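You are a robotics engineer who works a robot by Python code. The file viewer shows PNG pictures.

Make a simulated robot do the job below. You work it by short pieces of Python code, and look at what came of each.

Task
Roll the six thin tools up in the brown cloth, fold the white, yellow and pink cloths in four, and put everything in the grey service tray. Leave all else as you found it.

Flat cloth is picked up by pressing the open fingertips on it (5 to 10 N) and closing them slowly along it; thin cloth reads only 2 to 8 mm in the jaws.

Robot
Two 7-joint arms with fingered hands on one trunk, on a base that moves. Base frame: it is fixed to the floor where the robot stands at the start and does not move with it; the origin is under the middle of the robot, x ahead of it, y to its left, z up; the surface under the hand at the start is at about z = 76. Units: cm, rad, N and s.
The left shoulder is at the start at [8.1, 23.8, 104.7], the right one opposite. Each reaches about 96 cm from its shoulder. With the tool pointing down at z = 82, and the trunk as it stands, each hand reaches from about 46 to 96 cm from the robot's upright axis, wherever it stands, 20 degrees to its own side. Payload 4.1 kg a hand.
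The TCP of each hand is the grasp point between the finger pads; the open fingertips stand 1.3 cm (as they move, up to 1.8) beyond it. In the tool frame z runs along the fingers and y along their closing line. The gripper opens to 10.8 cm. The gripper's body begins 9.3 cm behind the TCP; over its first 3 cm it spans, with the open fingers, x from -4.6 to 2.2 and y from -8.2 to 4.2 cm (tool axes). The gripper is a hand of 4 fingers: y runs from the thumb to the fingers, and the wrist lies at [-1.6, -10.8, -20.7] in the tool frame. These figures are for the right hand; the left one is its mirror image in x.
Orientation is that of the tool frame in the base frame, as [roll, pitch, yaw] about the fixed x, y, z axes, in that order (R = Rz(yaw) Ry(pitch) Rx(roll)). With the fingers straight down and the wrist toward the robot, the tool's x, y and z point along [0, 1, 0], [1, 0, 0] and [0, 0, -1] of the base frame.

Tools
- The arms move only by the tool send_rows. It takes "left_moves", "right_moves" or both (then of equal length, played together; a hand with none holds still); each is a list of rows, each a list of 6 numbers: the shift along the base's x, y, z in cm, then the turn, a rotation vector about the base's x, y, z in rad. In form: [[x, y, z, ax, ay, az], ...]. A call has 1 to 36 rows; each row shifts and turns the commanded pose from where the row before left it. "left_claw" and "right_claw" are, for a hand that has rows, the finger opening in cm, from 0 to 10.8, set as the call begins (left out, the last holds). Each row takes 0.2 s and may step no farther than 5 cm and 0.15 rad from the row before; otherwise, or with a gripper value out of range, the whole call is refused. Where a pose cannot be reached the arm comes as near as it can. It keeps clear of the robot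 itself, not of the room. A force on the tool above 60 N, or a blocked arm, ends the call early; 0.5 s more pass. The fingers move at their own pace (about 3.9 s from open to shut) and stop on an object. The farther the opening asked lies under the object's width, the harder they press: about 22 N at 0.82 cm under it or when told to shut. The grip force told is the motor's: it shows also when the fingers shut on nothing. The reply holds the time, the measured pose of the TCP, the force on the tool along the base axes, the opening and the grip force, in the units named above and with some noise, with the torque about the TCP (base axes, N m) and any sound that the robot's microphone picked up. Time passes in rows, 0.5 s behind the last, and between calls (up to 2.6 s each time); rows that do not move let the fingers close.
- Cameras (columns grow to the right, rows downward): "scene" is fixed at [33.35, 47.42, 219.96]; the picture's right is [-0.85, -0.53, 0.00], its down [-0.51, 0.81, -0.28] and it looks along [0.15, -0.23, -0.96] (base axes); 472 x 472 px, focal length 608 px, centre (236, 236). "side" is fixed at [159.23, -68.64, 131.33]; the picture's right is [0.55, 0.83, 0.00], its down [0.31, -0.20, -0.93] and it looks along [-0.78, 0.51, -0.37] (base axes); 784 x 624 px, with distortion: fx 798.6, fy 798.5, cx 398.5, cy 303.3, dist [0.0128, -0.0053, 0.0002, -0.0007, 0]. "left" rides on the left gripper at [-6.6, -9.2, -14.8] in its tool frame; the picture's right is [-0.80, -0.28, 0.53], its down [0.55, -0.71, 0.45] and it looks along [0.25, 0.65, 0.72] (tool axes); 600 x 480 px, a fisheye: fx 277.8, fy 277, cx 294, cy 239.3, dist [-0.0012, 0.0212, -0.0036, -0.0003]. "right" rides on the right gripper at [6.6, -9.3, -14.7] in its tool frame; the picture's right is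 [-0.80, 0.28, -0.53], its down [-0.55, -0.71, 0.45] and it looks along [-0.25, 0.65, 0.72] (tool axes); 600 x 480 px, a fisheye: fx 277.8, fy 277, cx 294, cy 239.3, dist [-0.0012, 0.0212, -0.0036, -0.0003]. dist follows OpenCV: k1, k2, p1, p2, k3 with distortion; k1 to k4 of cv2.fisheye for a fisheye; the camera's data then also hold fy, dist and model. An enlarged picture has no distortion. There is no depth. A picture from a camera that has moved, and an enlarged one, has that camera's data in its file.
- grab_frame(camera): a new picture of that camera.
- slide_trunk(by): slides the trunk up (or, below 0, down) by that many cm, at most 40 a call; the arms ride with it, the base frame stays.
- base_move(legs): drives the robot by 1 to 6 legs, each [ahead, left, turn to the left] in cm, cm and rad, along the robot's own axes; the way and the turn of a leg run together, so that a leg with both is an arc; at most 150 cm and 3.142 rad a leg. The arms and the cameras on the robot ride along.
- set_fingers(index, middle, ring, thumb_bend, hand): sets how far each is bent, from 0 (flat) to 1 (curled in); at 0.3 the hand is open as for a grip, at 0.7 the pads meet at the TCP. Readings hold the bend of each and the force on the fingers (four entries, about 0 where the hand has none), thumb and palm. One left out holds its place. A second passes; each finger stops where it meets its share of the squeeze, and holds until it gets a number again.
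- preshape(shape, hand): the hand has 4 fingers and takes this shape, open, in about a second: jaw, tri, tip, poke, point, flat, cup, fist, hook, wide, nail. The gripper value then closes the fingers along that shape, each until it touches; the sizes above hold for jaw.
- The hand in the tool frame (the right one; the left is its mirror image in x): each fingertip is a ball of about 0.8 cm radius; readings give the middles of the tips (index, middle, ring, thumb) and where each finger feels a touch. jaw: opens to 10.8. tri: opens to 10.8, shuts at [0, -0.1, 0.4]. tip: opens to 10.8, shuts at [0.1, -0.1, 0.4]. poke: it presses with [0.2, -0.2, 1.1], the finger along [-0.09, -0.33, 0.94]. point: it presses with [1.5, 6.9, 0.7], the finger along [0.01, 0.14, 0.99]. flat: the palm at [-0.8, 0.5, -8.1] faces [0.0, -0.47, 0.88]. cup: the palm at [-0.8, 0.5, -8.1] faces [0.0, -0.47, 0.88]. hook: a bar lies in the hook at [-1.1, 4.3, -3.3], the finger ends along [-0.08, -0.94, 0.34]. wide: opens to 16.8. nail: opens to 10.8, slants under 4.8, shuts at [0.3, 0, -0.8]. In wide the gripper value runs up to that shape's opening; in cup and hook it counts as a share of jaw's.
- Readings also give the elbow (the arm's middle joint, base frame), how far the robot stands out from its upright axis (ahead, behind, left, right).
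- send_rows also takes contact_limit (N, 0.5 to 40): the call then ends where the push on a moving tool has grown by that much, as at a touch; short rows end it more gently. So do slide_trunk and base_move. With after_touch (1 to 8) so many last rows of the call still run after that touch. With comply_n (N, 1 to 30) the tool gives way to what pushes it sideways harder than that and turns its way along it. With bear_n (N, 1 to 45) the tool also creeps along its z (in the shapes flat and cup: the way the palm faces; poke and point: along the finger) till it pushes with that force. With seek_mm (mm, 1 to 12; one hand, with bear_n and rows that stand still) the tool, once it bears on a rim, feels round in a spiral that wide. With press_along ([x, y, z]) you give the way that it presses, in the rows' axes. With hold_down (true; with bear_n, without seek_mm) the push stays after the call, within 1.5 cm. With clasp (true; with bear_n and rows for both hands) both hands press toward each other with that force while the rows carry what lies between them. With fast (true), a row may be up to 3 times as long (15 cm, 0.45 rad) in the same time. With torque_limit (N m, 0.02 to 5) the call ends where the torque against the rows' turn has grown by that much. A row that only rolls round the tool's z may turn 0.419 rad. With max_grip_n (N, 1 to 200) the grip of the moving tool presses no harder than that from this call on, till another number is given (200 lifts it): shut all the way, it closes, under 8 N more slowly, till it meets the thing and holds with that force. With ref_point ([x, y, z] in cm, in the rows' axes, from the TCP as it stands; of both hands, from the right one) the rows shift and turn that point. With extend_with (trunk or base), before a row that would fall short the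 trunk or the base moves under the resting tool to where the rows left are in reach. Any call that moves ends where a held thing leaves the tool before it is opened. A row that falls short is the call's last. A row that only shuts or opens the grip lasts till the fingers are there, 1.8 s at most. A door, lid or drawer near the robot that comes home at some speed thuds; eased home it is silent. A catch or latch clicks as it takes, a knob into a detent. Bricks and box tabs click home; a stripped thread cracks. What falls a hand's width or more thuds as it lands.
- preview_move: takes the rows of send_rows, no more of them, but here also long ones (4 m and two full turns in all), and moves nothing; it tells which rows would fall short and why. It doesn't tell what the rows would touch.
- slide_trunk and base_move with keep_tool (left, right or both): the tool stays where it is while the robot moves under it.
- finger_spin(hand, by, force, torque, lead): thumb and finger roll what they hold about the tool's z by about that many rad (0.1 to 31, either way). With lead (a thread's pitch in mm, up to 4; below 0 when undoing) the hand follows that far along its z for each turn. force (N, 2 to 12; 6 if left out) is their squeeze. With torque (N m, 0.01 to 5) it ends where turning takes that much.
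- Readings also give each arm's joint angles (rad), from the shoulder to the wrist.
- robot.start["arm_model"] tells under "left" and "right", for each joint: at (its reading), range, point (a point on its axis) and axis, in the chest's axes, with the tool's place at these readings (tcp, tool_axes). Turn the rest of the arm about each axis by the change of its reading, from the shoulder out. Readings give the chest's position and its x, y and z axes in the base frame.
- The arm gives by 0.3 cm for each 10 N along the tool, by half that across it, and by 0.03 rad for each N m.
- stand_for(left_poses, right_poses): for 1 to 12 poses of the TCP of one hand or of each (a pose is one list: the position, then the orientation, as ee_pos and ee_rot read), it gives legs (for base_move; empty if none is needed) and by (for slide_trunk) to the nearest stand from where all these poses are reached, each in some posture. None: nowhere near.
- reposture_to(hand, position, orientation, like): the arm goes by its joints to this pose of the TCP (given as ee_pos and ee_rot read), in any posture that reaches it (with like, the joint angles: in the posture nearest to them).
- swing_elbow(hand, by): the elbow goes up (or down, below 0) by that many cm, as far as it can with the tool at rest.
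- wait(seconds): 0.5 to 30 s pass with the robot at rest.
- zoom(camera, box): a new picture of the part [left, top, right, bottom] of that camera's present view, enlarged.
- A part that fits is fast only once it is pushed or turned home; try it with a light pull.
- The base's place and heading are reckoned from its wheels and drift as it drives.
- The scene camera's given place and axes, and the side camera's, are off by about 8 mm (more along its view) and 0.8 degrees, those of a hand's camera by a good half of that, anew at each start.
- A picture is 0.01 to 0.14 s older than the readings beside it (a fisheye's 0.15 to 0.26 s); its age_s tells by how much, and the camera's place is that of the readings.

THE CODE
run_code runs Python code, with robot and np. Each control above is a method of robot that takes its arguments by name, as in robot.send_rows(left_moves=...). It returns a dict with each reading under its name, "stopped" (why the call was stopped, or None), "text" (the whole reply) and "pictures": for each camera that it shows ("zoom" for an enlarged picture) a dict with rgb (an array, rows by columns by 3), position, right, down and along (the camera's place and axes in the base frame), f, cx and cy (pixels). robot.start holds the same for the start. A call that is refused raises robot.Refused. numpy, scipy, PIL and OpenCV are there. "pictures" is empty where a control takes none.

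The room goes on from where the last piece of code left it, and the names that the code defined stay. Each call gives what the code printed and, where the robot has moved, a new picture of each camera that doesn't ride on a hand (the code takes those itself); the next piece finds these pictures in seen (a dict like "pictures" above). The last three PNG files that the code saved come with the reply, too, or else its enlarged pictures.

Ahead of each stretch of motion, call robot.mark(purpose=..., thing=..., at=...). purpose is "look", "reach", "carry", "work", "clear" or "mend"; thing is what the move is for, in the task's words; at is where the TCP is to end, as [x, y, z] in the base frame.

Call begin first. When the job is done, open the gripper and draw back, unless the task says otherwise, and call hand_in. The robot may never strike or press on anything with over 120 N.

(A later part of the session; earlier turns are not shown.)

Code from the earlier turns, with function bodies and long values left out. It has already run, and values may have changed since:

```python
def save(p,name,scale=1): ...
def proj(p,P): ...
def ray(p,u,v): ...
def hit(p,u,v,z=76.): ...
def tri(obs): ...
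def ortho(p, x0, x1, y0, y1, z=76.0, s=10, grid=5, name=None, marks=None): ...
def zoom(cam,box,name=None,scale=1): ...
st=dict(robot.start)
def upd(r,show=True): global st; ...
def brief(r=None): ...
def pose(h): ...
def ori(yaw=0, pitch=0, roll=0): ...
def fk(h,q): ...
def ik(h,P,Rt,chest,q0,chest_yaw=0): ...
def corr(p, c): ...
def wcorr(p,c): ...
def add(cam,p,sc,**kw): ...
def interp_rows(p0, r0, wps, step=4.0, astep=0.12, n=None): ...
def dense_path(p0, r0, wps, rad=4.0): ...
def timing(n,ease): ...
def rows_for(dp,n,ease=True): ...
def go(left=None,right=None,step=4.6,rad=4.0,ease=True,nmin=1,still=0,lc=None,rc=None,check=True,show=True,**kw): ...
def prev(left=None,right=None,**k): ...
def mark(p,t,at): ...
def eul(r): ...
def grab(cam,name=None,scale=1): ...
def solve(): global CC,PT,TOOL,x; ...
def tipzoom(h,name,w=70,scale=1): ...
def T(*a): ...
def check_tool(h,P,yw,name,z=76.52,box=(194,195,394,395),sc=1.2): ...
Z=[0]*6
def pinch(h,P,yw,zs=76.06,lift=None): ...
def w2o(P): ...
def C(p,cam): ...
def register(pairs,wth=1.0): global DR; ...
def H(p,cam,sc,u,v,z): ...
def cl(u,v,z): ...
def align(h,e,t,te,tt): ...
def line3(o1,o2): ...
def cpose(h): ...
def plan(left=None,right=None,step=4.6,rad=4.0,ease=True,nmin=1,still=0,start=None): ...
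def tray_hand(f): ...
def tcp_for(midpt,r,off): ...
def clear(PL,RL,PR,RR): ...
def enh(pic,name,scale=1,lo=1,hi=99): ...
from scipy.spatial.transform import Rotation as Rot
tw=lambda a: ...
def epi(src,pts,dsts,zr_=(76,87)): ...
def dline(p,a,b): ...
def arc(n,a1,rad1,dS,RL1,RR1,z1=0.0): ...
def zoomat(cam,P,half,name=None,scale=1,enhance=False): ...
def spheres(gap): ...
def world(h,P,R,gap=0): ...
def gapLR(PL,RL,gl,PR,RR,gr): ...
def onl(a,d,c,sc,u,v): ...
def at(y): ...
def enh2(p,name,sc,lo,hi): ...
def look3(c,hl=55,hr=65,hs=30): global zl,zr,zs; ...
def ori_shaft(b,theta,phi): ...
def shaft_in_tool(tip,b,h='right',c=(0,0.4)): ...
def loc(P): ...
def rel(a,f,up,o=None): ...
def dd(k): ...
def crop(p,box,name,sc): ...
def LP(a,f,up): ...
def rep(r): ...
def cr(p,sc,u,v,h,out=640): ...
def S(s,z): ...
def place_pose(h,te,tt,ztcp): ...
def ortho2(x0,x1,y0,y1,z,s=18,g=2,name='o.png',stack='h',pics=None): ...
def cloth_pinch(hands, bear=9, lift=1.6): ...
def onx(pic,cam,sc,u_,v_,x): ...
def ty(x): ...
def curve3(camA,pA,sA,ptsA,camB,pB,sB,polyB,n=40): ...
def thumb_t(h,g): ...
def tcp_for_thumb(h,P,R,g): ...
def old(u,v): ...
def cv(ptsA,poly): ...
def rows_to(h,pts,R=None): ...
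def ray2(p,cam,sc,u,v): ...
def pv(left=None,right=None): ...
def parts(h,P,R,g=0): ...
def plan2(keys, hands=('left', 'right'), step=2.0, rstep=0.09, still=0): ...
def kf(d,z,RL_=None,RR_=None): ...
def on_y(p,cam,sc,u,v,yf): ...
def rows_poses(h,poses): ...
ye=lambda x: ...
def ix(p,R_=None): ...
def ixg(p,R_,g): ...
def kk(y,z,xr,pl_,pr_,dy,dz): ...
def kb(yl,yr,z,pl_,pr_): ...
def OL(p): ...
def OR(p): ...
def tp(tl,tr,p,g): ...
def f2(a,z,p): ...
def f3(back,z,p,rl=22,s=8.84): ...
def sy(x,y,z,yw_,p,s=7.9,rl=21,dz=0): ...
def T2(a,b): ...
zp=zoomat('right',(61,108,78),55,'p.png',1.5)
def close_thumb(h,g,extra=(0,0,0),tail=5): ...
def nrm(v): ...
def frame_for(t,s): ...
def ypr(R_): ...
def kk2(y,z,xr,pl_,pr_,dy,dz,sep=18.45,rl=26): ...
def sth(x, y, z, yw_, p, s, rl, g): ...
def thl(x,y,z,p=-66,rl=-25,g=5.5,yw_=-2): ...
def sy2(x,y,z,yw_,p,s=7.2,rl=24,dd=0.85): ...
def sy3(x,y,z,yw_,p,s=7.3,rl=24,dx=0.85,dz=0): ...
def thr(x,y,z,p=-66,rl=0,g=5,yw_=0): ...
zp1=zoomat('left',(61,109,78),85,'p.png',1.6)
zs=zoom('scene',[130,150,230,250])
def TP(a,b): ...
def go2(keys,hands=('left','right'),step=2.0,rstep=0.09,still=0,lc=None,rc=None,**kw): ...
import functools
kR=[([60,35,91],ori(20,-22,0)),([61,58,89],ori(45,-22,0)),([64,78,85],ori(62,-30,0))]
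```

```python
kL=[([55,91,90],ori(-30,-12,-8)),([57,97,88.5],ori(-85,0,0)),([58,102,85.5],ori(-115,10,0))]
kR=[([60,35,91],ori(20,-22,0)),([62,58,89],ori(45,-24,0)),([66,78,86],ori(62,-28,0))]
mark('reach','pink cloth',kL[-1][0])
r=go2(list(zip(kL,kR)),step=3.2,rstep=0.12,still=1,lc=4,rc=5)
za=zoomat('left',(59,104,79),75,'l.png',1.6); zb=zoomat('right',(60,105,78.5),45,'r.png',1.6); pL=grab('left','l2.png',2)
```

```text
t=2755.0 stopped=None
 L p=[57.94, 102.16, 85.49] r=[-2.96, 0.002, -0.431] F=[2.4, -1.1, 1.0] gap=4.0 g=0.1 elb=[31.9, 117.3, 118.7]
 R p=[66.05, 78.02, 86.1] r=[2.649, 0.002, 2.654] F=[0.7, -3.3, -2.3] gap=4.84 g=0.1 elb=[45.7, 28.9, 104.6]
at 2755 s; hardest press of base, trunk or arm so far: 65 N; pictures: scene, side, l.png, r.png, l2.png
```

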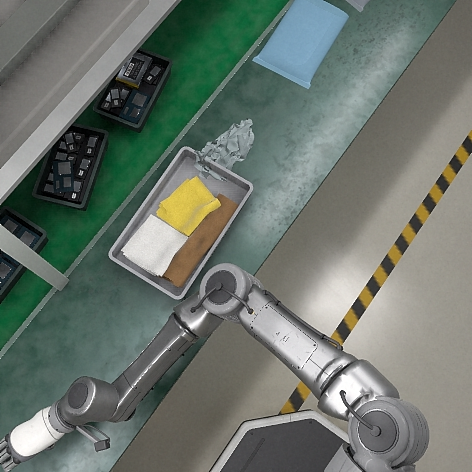

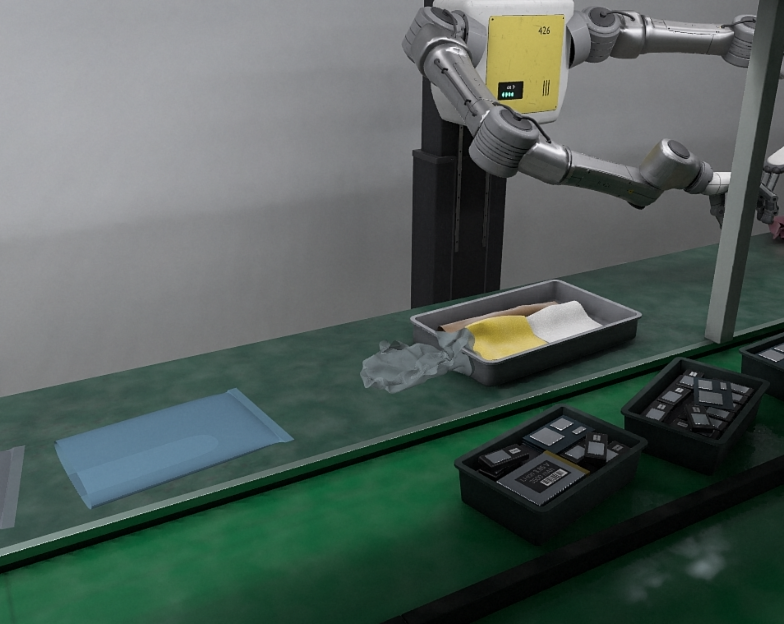

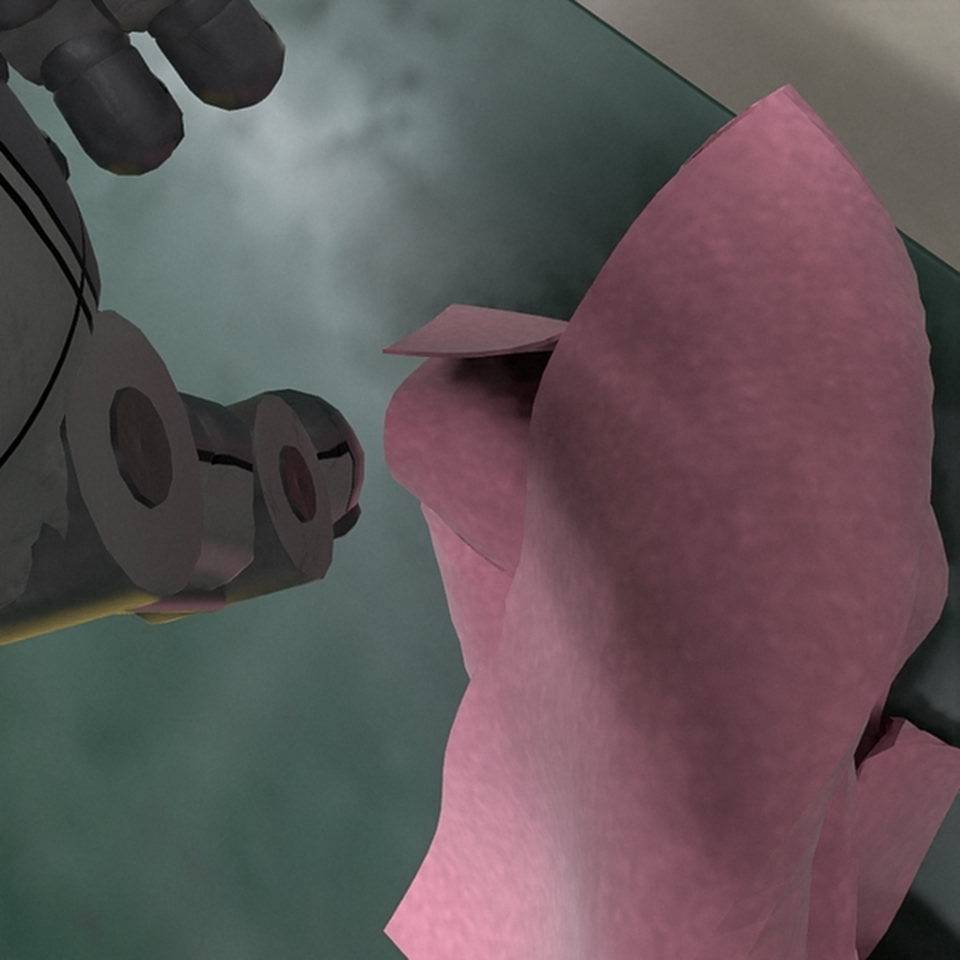

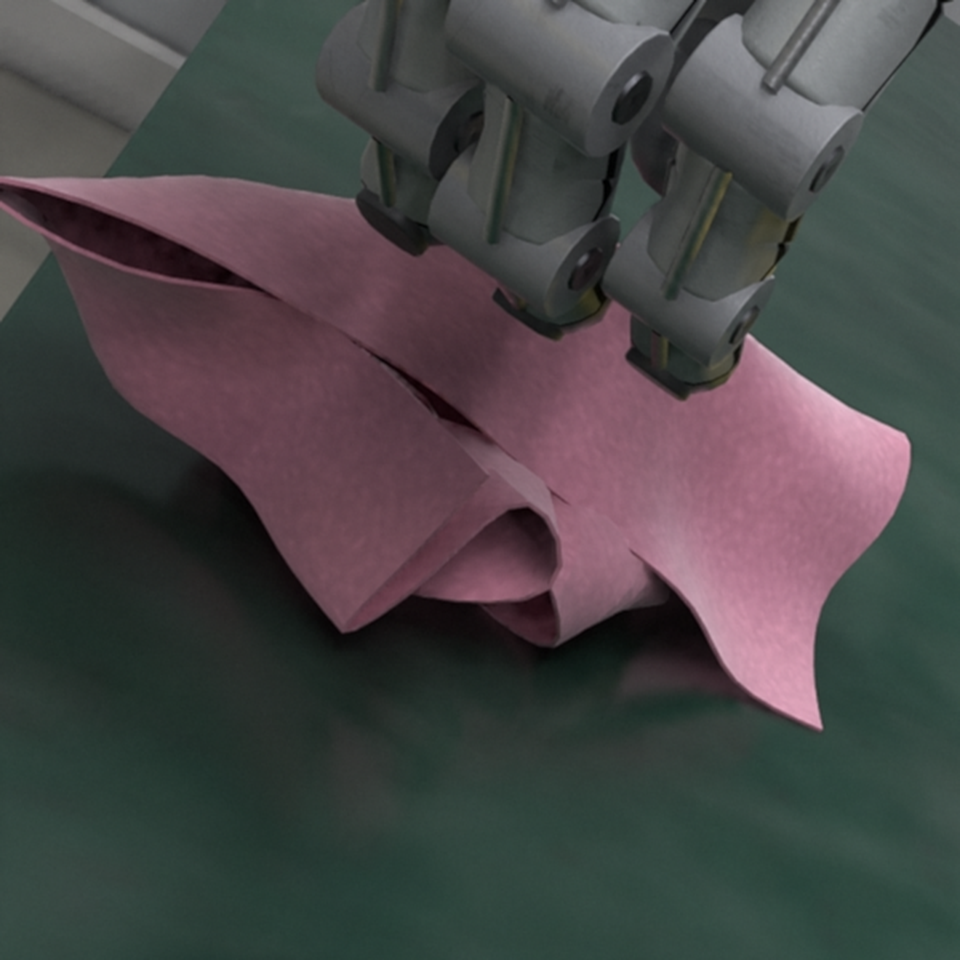

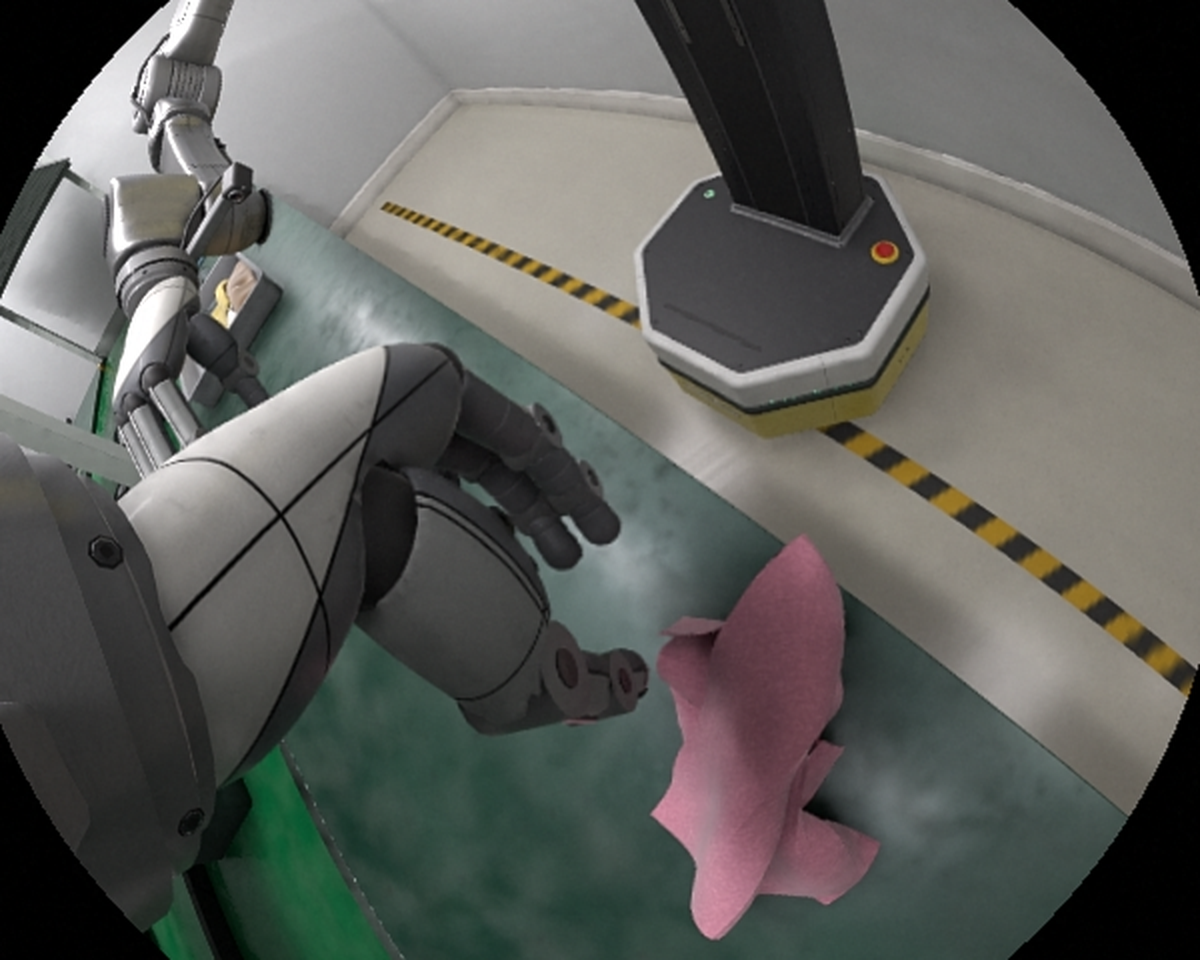

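```python
def TP(a,b): return T(('left',za,1.6,*a),('right',zb,1.6,*b))
print('P2',TP((384,351),(488,476)),'tip',TP((453,305),(345,632)),'ltip',TP((788,85),(0,182)))
print('wall top');_=curve3('left',za,1.6,[(420,354),(460,356),(510,352),(550,342)],'right',zb,1.6,[(488,476),(465,448),(440,418),(410,385),(380,358),(340,335),(280,298)],400)
print('arch edge');_=curve3('left',za,1.6,[(420,365),(398,388),(386,420),(386,455),(400,485)],'right',zb,1.6,[(400,590),(440,555),(475,525),(505,508),(530,507),(550,525),(558,560),(552,590)],400)
print('top layer');_=curve3('left',za,1.6,[(590,290),(565,330),(543,375),(532,420),(528,470),(520,550)],'right',zb,1.6,[(200,255),(280,298),(375,355),(440,398),(490,437),(530,470),(565,500),(600,525)],400)
```

```text
P2 (array([ 58.6 , 103.01,  79.81]), array([0.03, 0.03])) tip (array([ 57.76, 102.41,  76.53]), array([0.04, 0.04])) ltip (array([ 51.74, 105.62,  79.73]), array([0.03, 0.03]))
wall top
(420, 354) (array([ 58.3, 103.5,  79.8]), 0.0, (471, 455))
(460, 356) (array([ 57.9, 104. ,  79.8]), 0.0, (447, 427))
(510, 352) (array([ 57.4, 104.6,  80. ]), 0.0, (414, 390))
(550, 342) (array([ 56.9, 105. ,  80. ]), 0.0, (383, 361))
arch edge
(420, 365) (array([ 58.6, 103.2,  78.5]), 0.0, (460, 537))
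(398, 388) (array([ 59. , 103.4,  79.2]), 0.0, (504, 508))
(386, 420) (array([ 59.5, 103.5,  79.3]), 0.0, (538, 514))
(386, 455) (array([ 60.1, 103.7,  78.7]), 0.0, (557, 556))
(400, 485) (array([ 60.3, 104.1,  78.5]), 0.07, (558, 560))
top layer
(590, 290) (array([ 55.9, 105.1,  80.1]), 0.0, (317, 320))
(565, 330) (array([ 56.6, 105.1,  80. ]), 0.0, (363, 348))
(543, 375) (array([ 57.3, 105.2,  79.9]), 0.0, (410, 378))
(532, 420) (array([ 58. , 105.4,  79.7]), 0.0, (448, 404))
(528, 470) (array([ 58.6, 105.7,  79.4]), 0.0, (483, 432))
(520, 550) (array([ 59.7, 106.2,  78.8]), 0.0, (537, 476))
at 2755 s; hardest press of base, trunk or arm so far: 65 N; pictures: none, as the robot has not moved
```

```python
t_=nrm([-0.63,0.77,0]); nin=np.array([0.774,0.633,0]); W=np.array([57.97,103.77,0])
def thp(P,p,g=3.6,yw_=-136,rl=0): R_=ori(yw_,p,rl); return (tcp_for_thumb('left',P,R_,g),R_)
kL=[thp(W+0.95*nin+[0,0,81.6],5),thp(W+0.95*nin+[0,0,79.6],5),thp(W+0.1*nin+0.25*t_+[0,0,79.1],8),thp(W-0.7*nin+0.5*t_+[0,0,78.85],12)]
a,ra=world('left',*kL[-1],3.6); print(np.sort(a[:,2]-ra)[:3],pv(kL,None))
mark('reach','pink cloth',kL[-1][0])
r=go2([(k,) for k in kL],hands=('left',),step=0.7,rstep=0.07,still=1,lc=3.6)
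za=zoomat('left',(57.5,103.5,79),60,'l.png',1.6); zb=zoomat('right',(58,103,79),30,'r.png',1.6)
```

```text
[77.98749653 78.31547211 79.17377712] every row is in reach
t=2758.3 stopped=None
 L p=[55.07, 101.88, 78.57] r=[-2.936, -0.007, -0.806] F=[2.2, -0.3, 0.4] gap=3.59 g=0.1 elb=[32.6, 116.7, 115.7]
 R p=[66.06, 78.01, 86.08] r=[2.649, 0.002, 2.654] F=[0.6, -3.4, -2.3] gap=4.84 g=0.0 elb=[45.7, 28.9, 104.6]
at 2758 s; hardest press of base, trunk or arm so far: 65 N; pictures: scene, side, l.png, r.png
```

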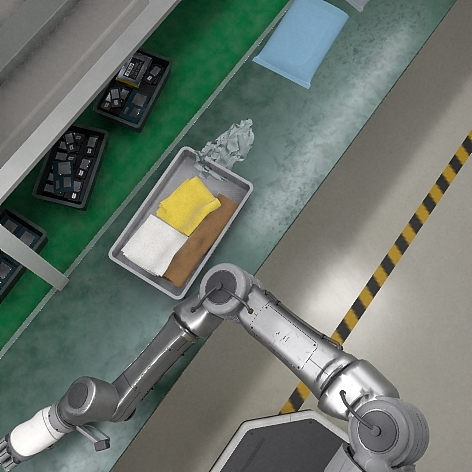

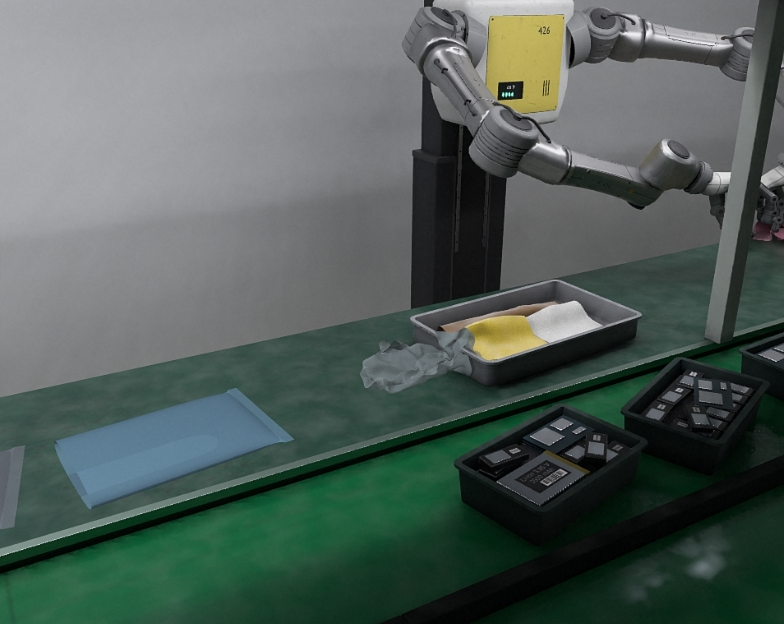

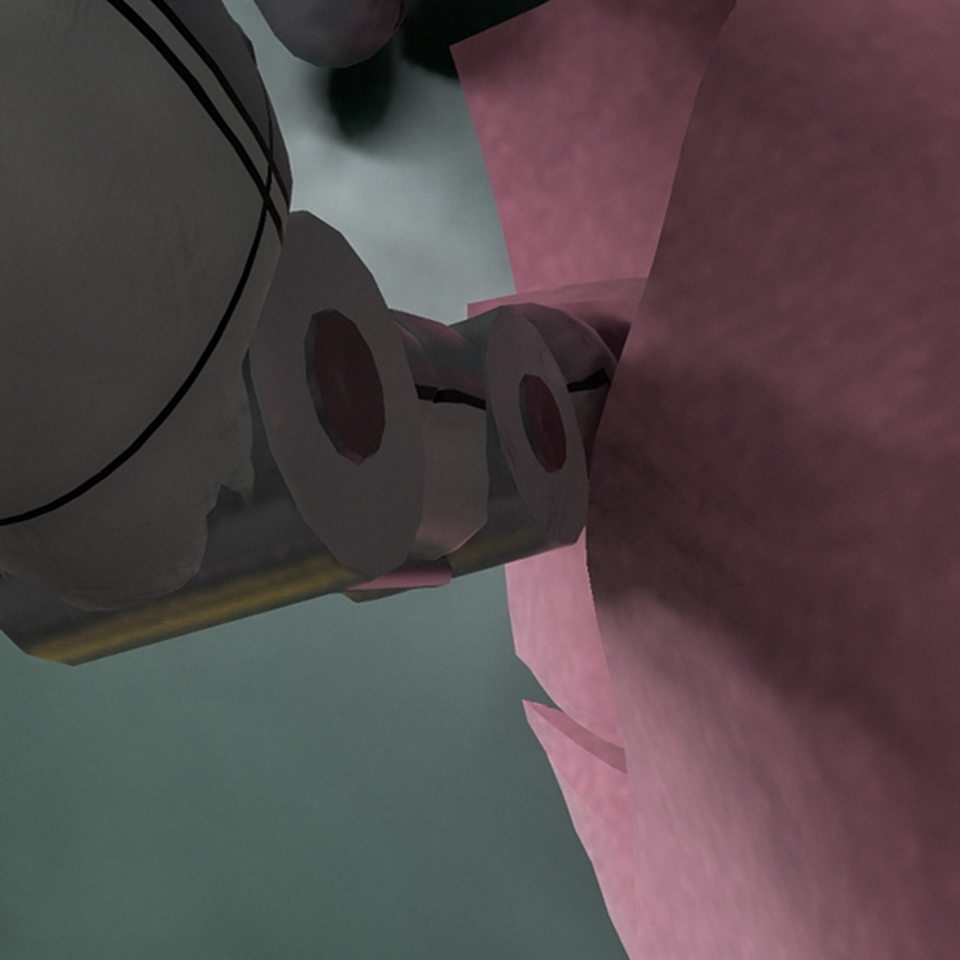

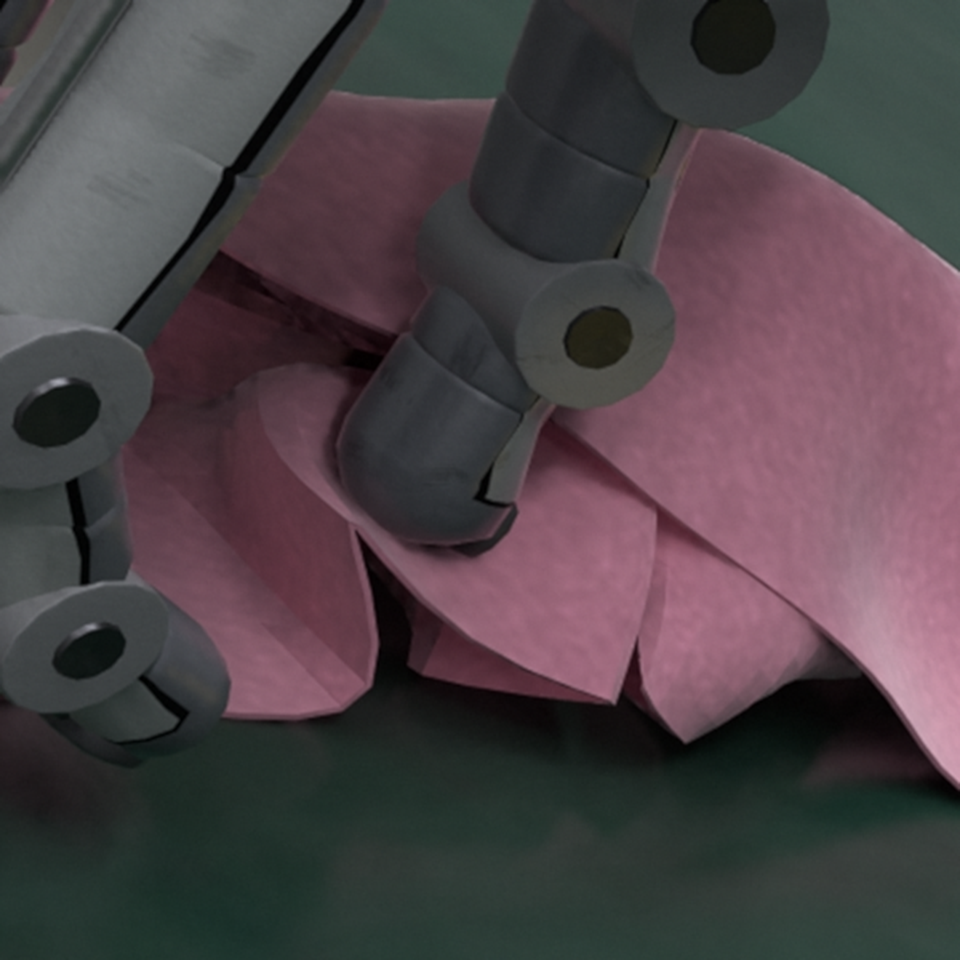

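```python
import datetime, inspect
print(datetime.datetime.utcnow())
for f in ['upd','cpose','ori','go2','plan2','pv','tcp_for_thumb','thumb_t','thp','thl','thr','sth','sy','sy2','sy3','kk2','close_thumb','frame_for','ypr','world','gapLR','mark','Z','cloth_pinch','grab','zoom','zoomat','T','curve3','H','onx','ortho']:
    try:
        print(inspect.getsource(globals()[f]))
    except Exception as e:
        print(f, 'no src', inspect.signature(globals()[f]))
```

```text
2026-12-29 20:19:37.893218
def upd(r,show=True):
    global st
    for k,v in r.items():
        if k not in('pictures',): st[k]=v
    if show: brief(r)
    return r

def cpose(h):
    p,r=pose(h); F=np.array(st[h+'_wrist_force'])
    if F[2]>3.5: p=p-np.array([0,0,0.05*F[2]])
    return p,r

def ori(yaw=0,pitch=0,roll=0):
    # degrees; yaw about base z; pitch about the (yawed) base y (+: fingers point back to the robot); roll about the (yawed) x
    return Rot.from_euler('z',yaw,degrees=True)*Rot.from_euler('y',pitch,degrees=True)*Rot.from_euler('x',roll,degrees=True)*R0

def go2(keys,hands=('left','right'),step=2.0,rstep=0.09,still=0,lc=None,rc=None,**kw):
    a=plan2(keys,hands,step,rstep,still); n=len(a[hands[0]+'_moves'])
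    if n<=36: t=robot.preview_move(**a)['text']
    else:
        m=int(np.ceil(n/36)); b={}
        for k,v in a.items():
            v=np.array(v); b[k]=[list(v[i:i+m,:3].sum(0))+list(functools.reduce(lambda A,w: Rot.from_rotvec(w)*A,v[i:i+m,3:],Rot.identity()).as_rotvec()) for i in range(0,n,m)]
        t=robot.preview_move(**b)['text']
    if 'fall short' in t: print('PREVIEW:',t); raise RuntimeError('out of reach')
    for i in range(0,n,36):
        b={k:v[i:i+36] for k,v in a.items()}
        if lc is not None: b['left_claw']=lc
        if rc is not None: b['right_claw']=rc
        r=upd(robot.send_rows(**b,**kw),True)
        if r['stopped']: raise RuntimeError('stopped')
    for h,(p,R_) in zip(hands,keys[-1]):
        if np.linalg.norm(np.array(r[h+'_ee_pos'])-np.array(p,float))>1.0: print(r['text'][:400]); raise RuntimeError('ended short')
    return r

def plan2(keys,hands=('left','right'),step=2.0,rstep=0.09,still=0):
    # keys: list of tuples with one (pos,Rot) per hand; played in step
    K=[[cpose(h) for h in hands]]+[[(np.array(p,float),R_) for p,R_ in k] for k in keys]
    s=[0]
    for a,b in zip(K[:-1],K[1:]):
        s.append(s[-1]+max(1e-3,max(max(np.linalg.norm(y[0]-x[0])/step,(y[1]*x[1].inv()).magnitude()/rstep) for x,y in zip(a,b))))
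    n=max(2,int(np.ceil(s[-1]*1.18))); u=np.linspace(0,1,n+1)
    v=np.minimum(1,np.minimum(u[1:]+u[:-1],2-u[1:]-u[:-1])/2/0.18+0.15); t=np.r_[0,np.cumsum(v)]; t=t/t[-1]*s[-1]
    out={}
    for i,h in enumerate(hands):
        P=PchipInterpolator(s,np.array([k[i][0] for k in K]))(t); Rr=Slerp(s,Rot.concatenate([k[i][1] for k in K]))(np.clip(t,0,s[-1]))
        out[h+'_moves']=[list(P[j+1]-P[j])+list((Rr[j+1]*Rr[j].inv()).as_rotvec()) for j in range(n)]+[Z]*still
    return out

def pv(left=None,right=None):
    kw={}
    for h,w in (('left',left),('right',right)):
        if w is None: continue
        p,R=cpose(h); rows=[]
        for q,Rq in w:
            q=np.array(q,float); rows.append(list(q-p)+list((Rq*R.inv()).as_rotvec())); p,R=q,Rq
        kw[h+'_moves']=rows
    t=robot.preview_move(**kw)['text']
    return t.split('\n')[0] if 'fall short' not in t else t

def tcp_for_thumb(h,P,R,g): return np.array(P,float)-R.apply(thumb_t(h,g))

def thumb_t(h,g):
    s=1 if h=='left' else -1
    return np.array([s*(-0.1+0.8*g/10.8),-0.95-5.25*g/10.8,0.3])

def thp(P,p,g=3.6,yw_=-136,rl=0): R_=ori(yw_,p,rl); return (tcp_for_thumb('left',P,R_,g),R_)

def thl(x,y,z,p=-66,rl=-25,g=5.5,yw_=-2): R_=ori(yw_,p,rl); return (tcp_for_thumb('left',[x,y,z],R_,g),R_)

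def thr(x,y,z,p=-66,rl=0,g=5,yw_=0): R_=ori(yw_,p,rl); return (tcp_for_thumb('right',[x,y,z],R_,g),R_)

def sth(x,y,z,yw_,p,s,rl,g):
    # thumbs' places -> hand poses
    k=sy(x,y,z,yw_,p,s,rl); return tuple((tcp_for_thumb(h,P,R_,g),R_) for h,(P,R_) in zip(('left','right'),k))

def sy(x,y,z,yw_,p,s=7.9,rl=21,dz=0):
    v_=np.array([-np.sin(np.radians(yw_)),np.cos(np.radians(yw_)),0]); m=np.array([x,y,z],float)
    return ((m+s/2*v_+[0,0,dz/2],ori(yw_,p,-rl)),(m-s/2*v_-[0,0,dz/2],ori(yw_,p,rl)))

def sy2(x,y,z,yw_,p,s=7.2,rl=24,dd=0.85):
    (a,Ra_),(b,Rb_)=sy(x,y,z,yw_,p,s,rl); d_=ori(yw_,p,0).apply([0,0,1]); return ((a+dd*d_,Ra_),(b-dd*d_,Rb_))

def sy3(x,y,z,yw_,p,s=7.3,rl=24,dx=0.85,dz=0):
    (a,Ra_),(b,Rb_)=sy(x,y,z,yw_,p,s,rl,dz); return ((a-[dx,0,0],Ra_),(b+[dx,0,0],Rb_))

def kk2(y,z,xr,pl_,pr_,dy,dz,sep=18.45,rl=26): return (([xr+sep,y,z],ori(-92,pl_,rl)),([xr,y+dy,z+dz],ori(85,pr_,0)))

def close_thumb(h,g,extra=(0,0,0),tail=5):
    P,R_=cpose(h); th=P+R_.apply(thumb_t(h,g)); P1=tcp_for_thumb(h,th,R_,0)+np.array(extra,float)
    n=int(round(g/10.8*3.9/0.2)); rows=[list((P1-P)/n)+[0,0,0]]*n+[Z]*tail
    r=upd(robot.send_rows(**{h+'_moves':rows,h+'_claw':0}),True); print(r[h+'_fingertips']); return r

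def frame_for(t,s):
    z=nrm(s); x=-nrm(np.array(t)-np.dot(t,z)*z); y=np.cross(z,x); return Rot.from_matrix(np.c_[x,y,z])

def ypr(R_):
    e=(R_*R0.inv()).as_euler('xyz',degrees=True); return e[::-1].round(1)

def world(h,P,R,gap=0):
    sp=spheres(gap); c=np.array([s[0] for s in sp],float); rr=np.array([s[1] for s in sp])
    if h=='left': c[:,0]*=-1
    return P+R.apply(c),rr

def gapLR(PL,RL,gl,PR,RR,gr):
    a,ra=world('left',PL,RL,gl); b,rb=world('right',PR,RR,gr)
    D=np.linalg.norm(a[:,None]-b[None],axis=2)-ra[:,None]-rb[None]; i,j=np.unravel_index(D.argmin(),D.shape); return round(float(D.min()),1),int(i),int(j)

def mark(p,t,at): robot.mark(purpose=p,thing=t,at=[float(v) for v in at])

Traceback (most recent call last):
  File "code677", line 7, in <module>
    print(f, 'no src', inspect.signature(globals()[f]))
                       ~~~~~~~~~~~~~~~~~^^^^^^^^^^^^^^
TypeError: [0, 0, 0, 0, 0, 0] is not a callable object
at 2758 s; hardest press of base, trunk or arm so far: 65 N; pictures: none, as the robot has not moved
```

```python
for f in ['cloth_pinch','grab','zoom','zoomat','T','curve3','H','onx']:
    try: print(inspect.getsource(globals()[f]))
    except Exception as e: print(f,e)
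za=zoomat('left',[55.5,101,77.5],90,'za',1.6)
zb=zoomat('right',[55.5,101,77.5],60,'zb',1.6)
print(st['left_fingertips'], st['left_ee_pos'])
```

```text
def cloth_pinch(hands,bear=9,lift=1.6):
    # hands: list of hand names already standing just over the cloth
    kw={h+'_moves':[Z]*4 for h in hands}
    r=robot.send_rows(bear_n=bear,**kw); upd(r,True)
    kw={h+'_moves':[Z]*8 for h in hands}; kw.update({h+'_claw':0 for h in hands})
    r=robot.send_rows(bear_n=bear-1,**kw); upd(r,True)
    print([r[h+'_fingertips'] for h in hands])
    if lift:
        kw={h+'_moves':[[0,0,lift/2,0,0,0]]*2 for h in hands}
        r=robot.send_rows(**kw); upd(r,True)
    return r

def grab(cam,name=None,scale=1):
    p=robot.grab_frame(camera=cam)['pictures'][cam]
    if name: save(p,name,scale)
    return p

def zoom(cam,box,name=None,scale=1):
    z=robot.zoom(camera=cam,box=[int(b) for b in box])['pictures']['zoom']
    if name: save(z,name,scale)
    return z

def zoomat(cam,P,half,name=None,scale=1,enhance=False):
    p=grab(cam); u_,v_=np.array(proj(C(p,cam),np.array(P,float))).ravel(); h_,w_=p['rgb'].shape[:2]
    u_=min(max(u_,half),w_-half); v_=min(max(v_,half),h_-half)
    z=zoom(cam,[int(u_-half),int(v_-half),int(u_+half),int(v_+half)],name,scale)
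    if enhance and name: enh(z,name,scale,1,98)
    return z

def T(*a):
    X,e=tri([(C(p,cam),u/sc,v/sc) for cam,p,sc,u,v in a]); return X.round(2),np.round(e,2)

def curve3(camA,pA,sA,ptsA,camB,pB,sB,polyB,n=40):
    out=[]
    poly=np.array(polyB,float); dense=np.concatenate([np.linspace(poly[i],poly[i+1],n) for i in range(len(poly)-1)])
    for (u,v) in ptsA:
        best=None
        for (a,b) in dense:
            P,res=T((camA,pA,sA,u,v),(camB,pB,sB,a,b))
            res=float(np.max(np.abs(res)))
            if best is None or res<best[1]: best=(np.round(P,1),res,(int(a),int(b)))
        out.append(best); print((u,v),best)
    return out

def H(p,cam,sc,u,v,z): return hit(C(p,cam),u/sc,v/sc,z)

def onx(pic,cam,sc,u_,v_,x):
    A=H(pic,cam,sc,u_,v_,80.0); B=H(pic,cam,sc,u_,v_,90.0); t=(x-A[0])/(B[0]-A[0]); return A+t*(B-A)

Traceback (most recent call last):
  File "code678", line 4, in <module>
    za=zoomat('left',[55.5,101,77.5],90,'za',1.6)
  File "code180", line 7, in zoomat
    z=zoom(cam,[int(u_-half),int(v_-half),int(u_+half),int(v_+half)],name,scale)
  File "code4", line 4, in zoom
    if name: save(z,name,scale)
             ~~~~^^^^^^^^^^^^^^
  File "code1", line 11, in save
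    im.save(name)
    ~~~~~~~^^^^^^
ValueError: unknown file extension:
at 2758 s; hardest press of base, trunk or arm so far: 65 N; pictures: 4003_zoom.png
```

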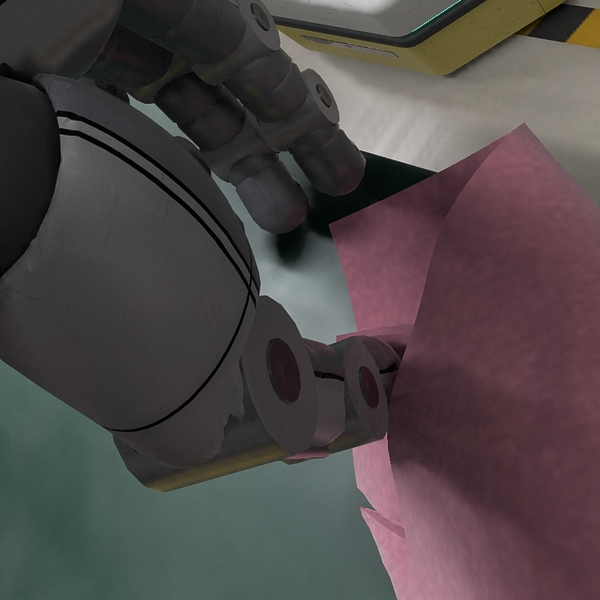

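```python
za=zoomat('left',[55.5,101,77.5],90,'za.png',1.6)
zb=zoomat('right',[55.5,101,77.5],50,'zb.png',1.6)
zc=zoomat('side',[56,102,77.5],40,'zc.png',1.6)
print(st['left_fingertips'], st['left_ee_pos'])
```

```text
[[-0.87, 2.56, 0.43], [1.08, 2.46, 0.44], [2.84, 2.62, 0.04], [0.17, -2.62, 0.39]] [55.07, 101.88, 78.57]
at 2758 s; hardest press of base, trunk or arm so far: 65 N; pictures: za.png, zb.png, zc.png
```

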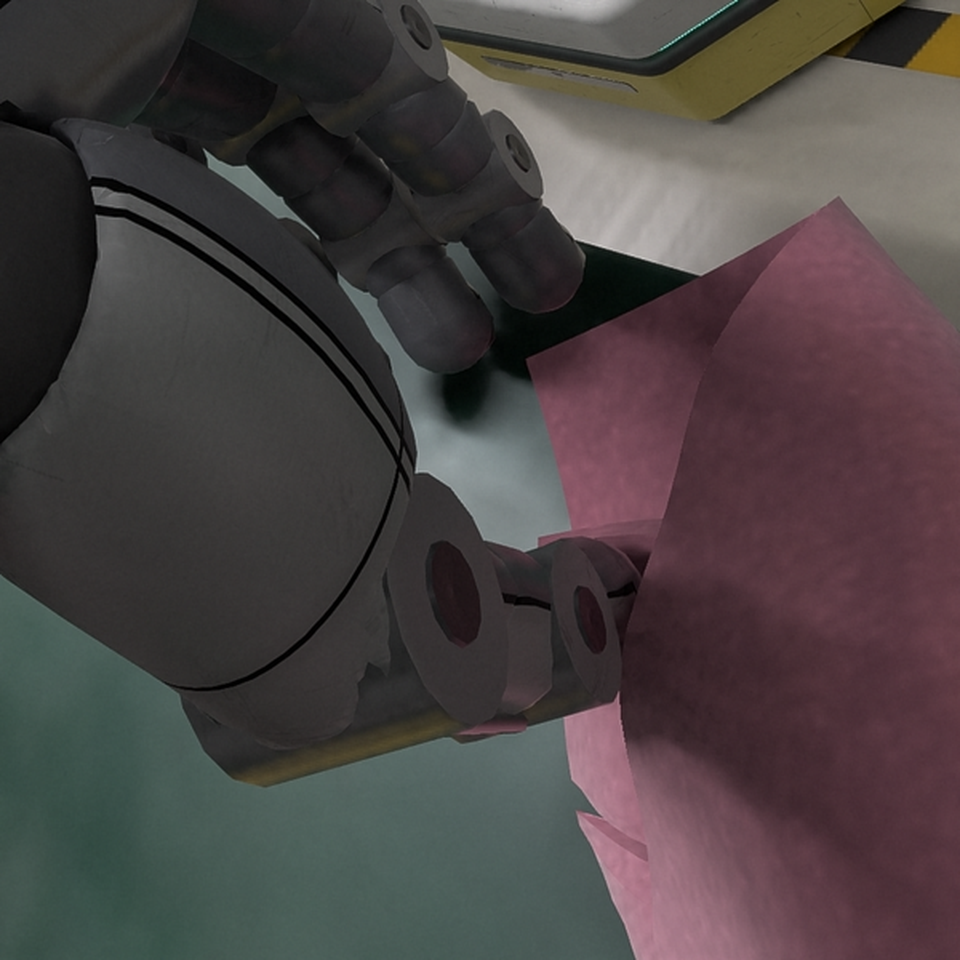

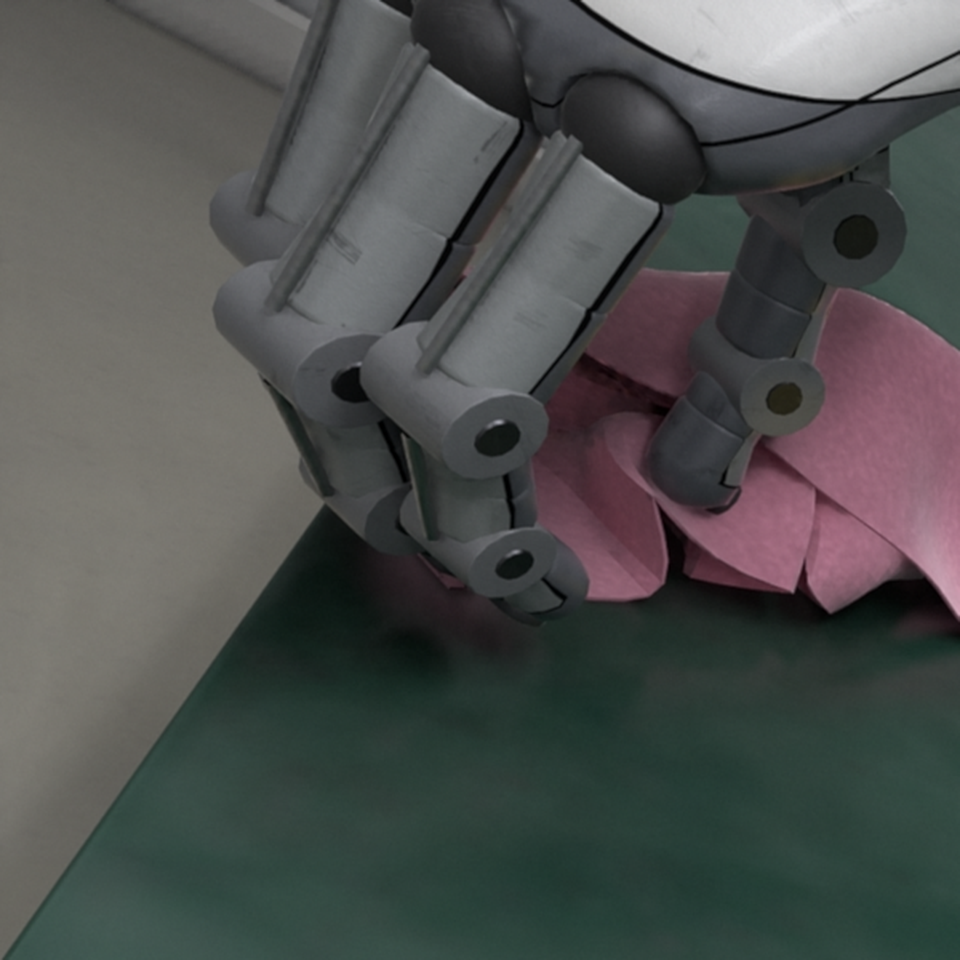

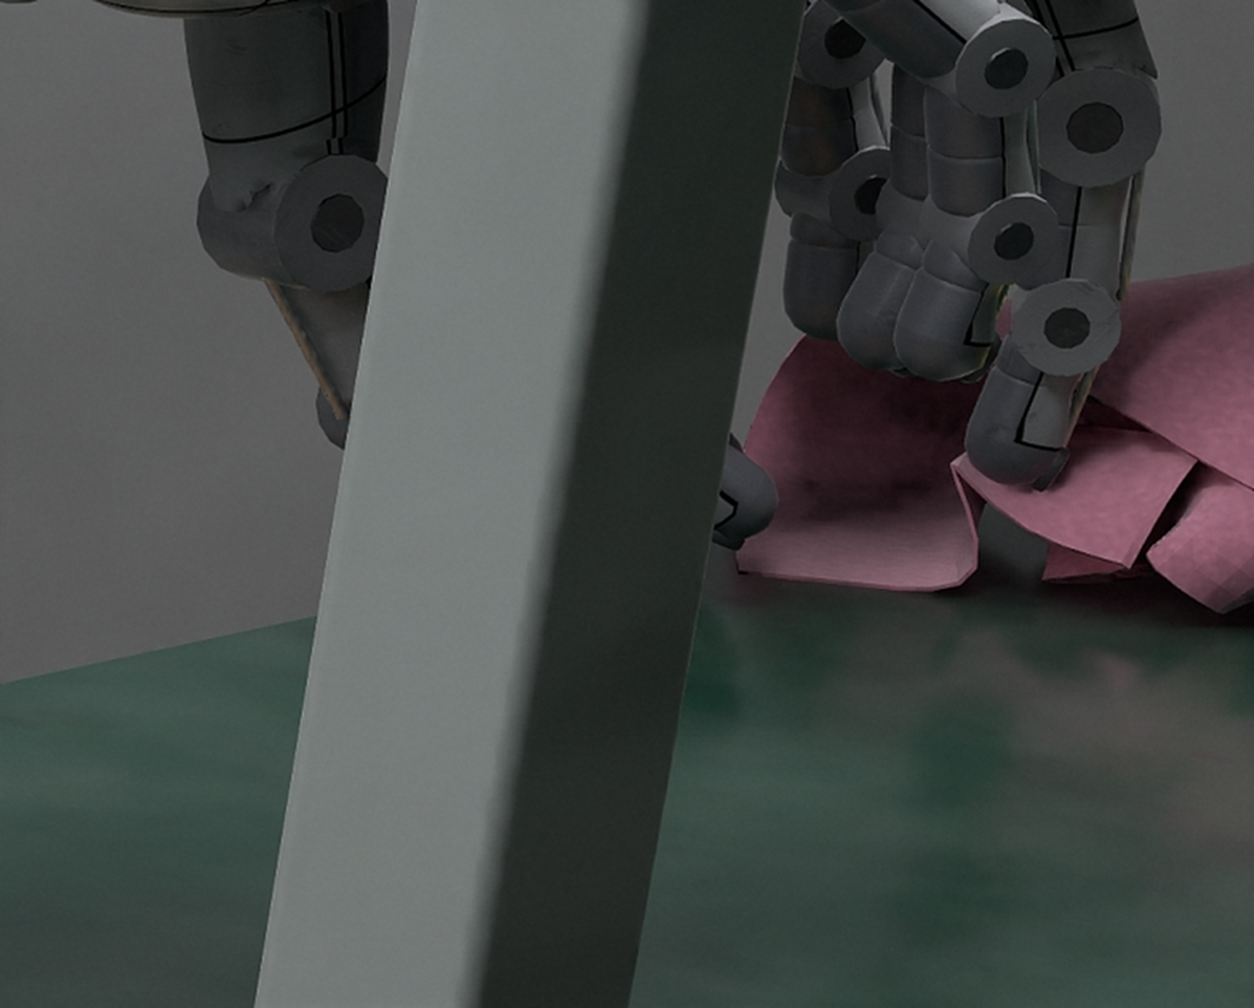

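```python
print('corner',T(('left',za,1.6,527,358),('right',zb,1.6,447,587)))
print('corner',T(('left',za,1.6,527,358),('side',zc,1.6,738,571)))
print('corner',T(('right',zb,1.6,447,587),('side',zc,1.6,738,571)))
print('fold',T(('right',zb,1.6,645,597),('side',zc,1.6,950,588)))
print('arch top',T(('right',zb,1.6,657,497),('side',zc,1.6,953,465)), T(('left',za,1.6,540,538),('side',zc,1.6,953,465)))
for z_ in (76.3,77,78,79,79.7): print(z_, H(za,'left',1.6,838,198,z_).round(1), H(za,'left',1.6,700,275,z_).round(1), H(za,'left',1.6,527,358,z_).round(1))
P,R_=cpose('left'); print([ (P+R_.apply(t)).round(2) for t in st['left_fingertips']])
```

```text
corner (array([ 54.09, 100.45,  75.86]), array([0.07, 0.07]))
corner (array([ 53.89, 100.34,  75.99]), array([0.31, 0.31]))
corner (array([53.99, 99.66, 76.28]), array([0.03, 0.03]))
fold (array([ 56.98, 101.66,  76.47]), array([0.08, 0.08]))
arch top (array([ 56.46, 101.86,  78.62]), array([0.04, 0.04])) (array([ 56.31, 102.63,  78.34]), array([0.3, 0.3]))
76.3 [ 50.6 105.1  76.3] [ 52.2 103.3  76.3] [ 54.2 100.7  76.3]
77 [ 50.7 105.3  77. ] [ 52.3 103.6  77. ] [ 54.2 101.1  77. ]
78 [ 50.9 105.6  78. ] [ 52.4 104.   78. ] [ 54.2 101.6  78. ]
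79 [ 51.1 105.9  79. ] [ 52.5 104.4  79. ] [ 54.2 102.2  79. ]
79.7 [ 51.3 106.2  79.7] [ 52.6 104.7  79.7] [ 54.2 102.5  79.7]
[array([ 52.73, 100.83,  77.62]), array([54.15, 99.49, 77.64]), array([55.19, 98.06, 78.02]), array([ 57.09, 103.59,  78.72])]
at 2758 s; hardest press of base, trunk or arm so far: 65 N; pictures: none, as the robot has not moved
```

```python
print([H(za,'left',1.6,u,v,76.06).round(2) for u,v in [(583,243),(698,273)]],[H(zb,'right',1.6,u,v,76.06).round(2) for u,v in [(325,505),(160,735),(0,958)]])
print(st['left_joint_angles'] if 'left_joint_angles' in st else [k for k in st if 'left' in k])
print([j['range'] for j in robot.start['arm_model']['left']['joints']] if 'joints' in robot.start['arm_model']['left'] else robot.start['arm_model']['left'].keys())
for yw_ in (-150,-165,-178):
    for p_ in (30,45):
        ks=[thp([55.3,102.6,79.5],p_,5,yw_),thp([55.0,102.7,77],p_,5,yw_),thp([51.7,102,77],p_,5,yw_),thp([51.7,102,77],p_,0,yw_)]
        print(yw_,p_,pv(left=ks)[:300])
# e2 edge profile
curve3('left',za,1.6,[(570,338),(620,314),(680,284),(740,252),(800,220),(838,198)],'side',zc,1.6,[(738,571),(737,520),(745,450),(770,385),(800,340),(900,300),(1010,285)],100)
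```

```text
[array([ 52.06, 100.99,  76.06]), array([ 52.13, 103.13,  76.06])] [array([ 51.97, 101.4 ,  76.06]), array([51.52, 93.13, 76.06]), array([51.24, 87.84, 76.06])]
['left_ee_pos', 'left_ee_rot', 'left_wrist_force', 'left_torque', 'left_finger_gap', 'left_grasp_force', 'left_shape', 'left_bend', 'left_finger forces', 'left_fingertips', 'left_joint angles', 'left_elbow', 'trunk travel left (down, up)', "left joints allow a turn about the tool's z of", 'left_mean force', 'left_touch', 'left_still pressing with', 'stopped in row 8 (left hand)', 'stopped in row 4 (left hand)', 'stopped in row 32 (left hand)', 'stopped in row 14 (left hand)', 'stopped in row 7 (left hand)', 'stopped in row 6 (left hand)', 'stopped in row 5 (left hand)', 'stopped in row 1 (left hand)', 'left hand out of reach, approached as far as the arm can']
dict_keys(['at', 'range', 'point', 'axis', 'slides', 'tcp', 'tool_axes'])
-150 30 every row is in reach
-150 45 every row is in reach
-165 30 every row is in reach
-165 45 every row is in reach
-178 30 every row is in reach
-178 45 every row is in reach
(570, 338) (array([ 53.9, 103.7,  80.8]), 0.0, (910, 298))
(620, 314) (array([ 53.4, 104.2,  80.6]), 0.0, (901, 299))
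(680, 284) (array([ 52.9, 104.7,  80.3]), 0.0, (888, 304))
(740, 252) (array([ 51.5, 103.4,  75.2]), 0.0, (737, 558))
(800, 220) (array([ 50.9, 104.3,  75.4]), 0.0, (737, 532))
(838, 198) (array([ 50.4, 104.9,  75.6]), 0.0, (737, 512))
at 2758 s; hardest press of base, trunk or arm so far: 65 N; pictures: scene, side
```

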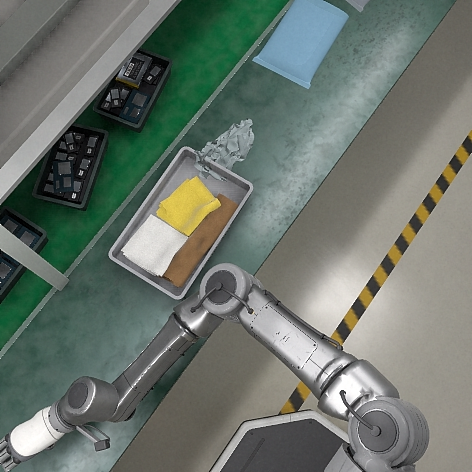

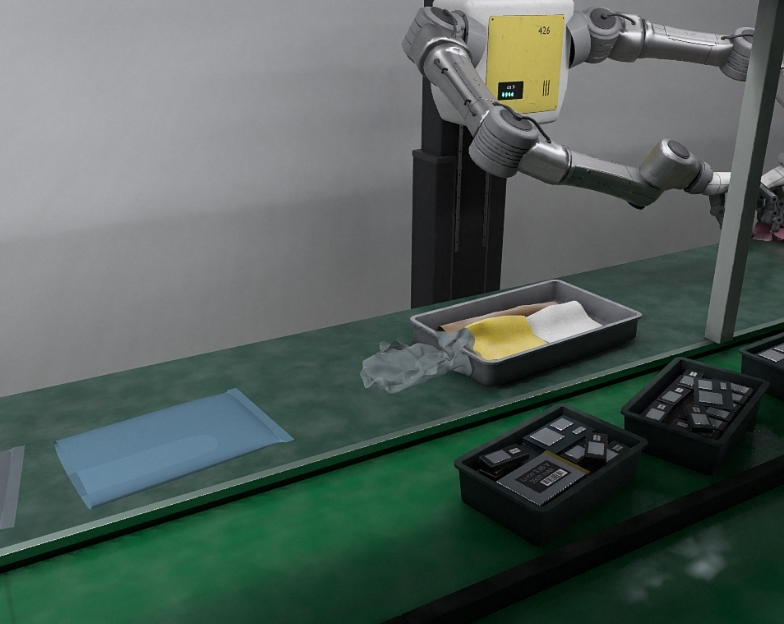

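```python
kA=[thp([56.4,103.3,80.3],17,5,-146),thp([54.7,102.6,80.2],30,5,-160),thp([54.5,102.5,77.7],35,5,-165)]
mark('reach','pink cloth',kA[-1][0])
r=go2([(k,) for k in kA],hands=('left',),step=1.0,still=1,lc=5)
P,R_=cpose('left'); print([ (P+R_.apply(t)).round(2) for t in st['left_fingertips']])
za=zoomat('left',[54,102,76.5],90,'za.png',1.6)
zb=zoomat('right',[54,102,76.5],50,'zb.png',1.6)
zc=zoomat('side',[56,102,77.5],40,'zc.png',1.3)
```

```text
t=2760.9 stopped=None
 L p=[51.58, 101.99, 76.03] r=[-2.532, 0.003, -1.312] F=[3.9, 0.9, 1.2] gap=4.86 g=0.0 elb=[29.1, 118.7, 118.0]
 R p=[66.06, 78.01, 86.09] r=[2.649, 0.002, 2.654] F=[0.6, -3.3, -2.3] gap=4.84 g=0.1 elb=[45.7, 28.9, 104.6]
[array([ 48.92, 102.17,  73.81]), array([ 49.44, 100.39,  73.74]), array([49.72, 98.53, 74.17]), array([ 54.41, 102.42,  77.64])]
at 2761 s; hardest press of base, trunk or arm so far: 65 N; pictures: scene, side, za.png, zb.png, zc.png
```

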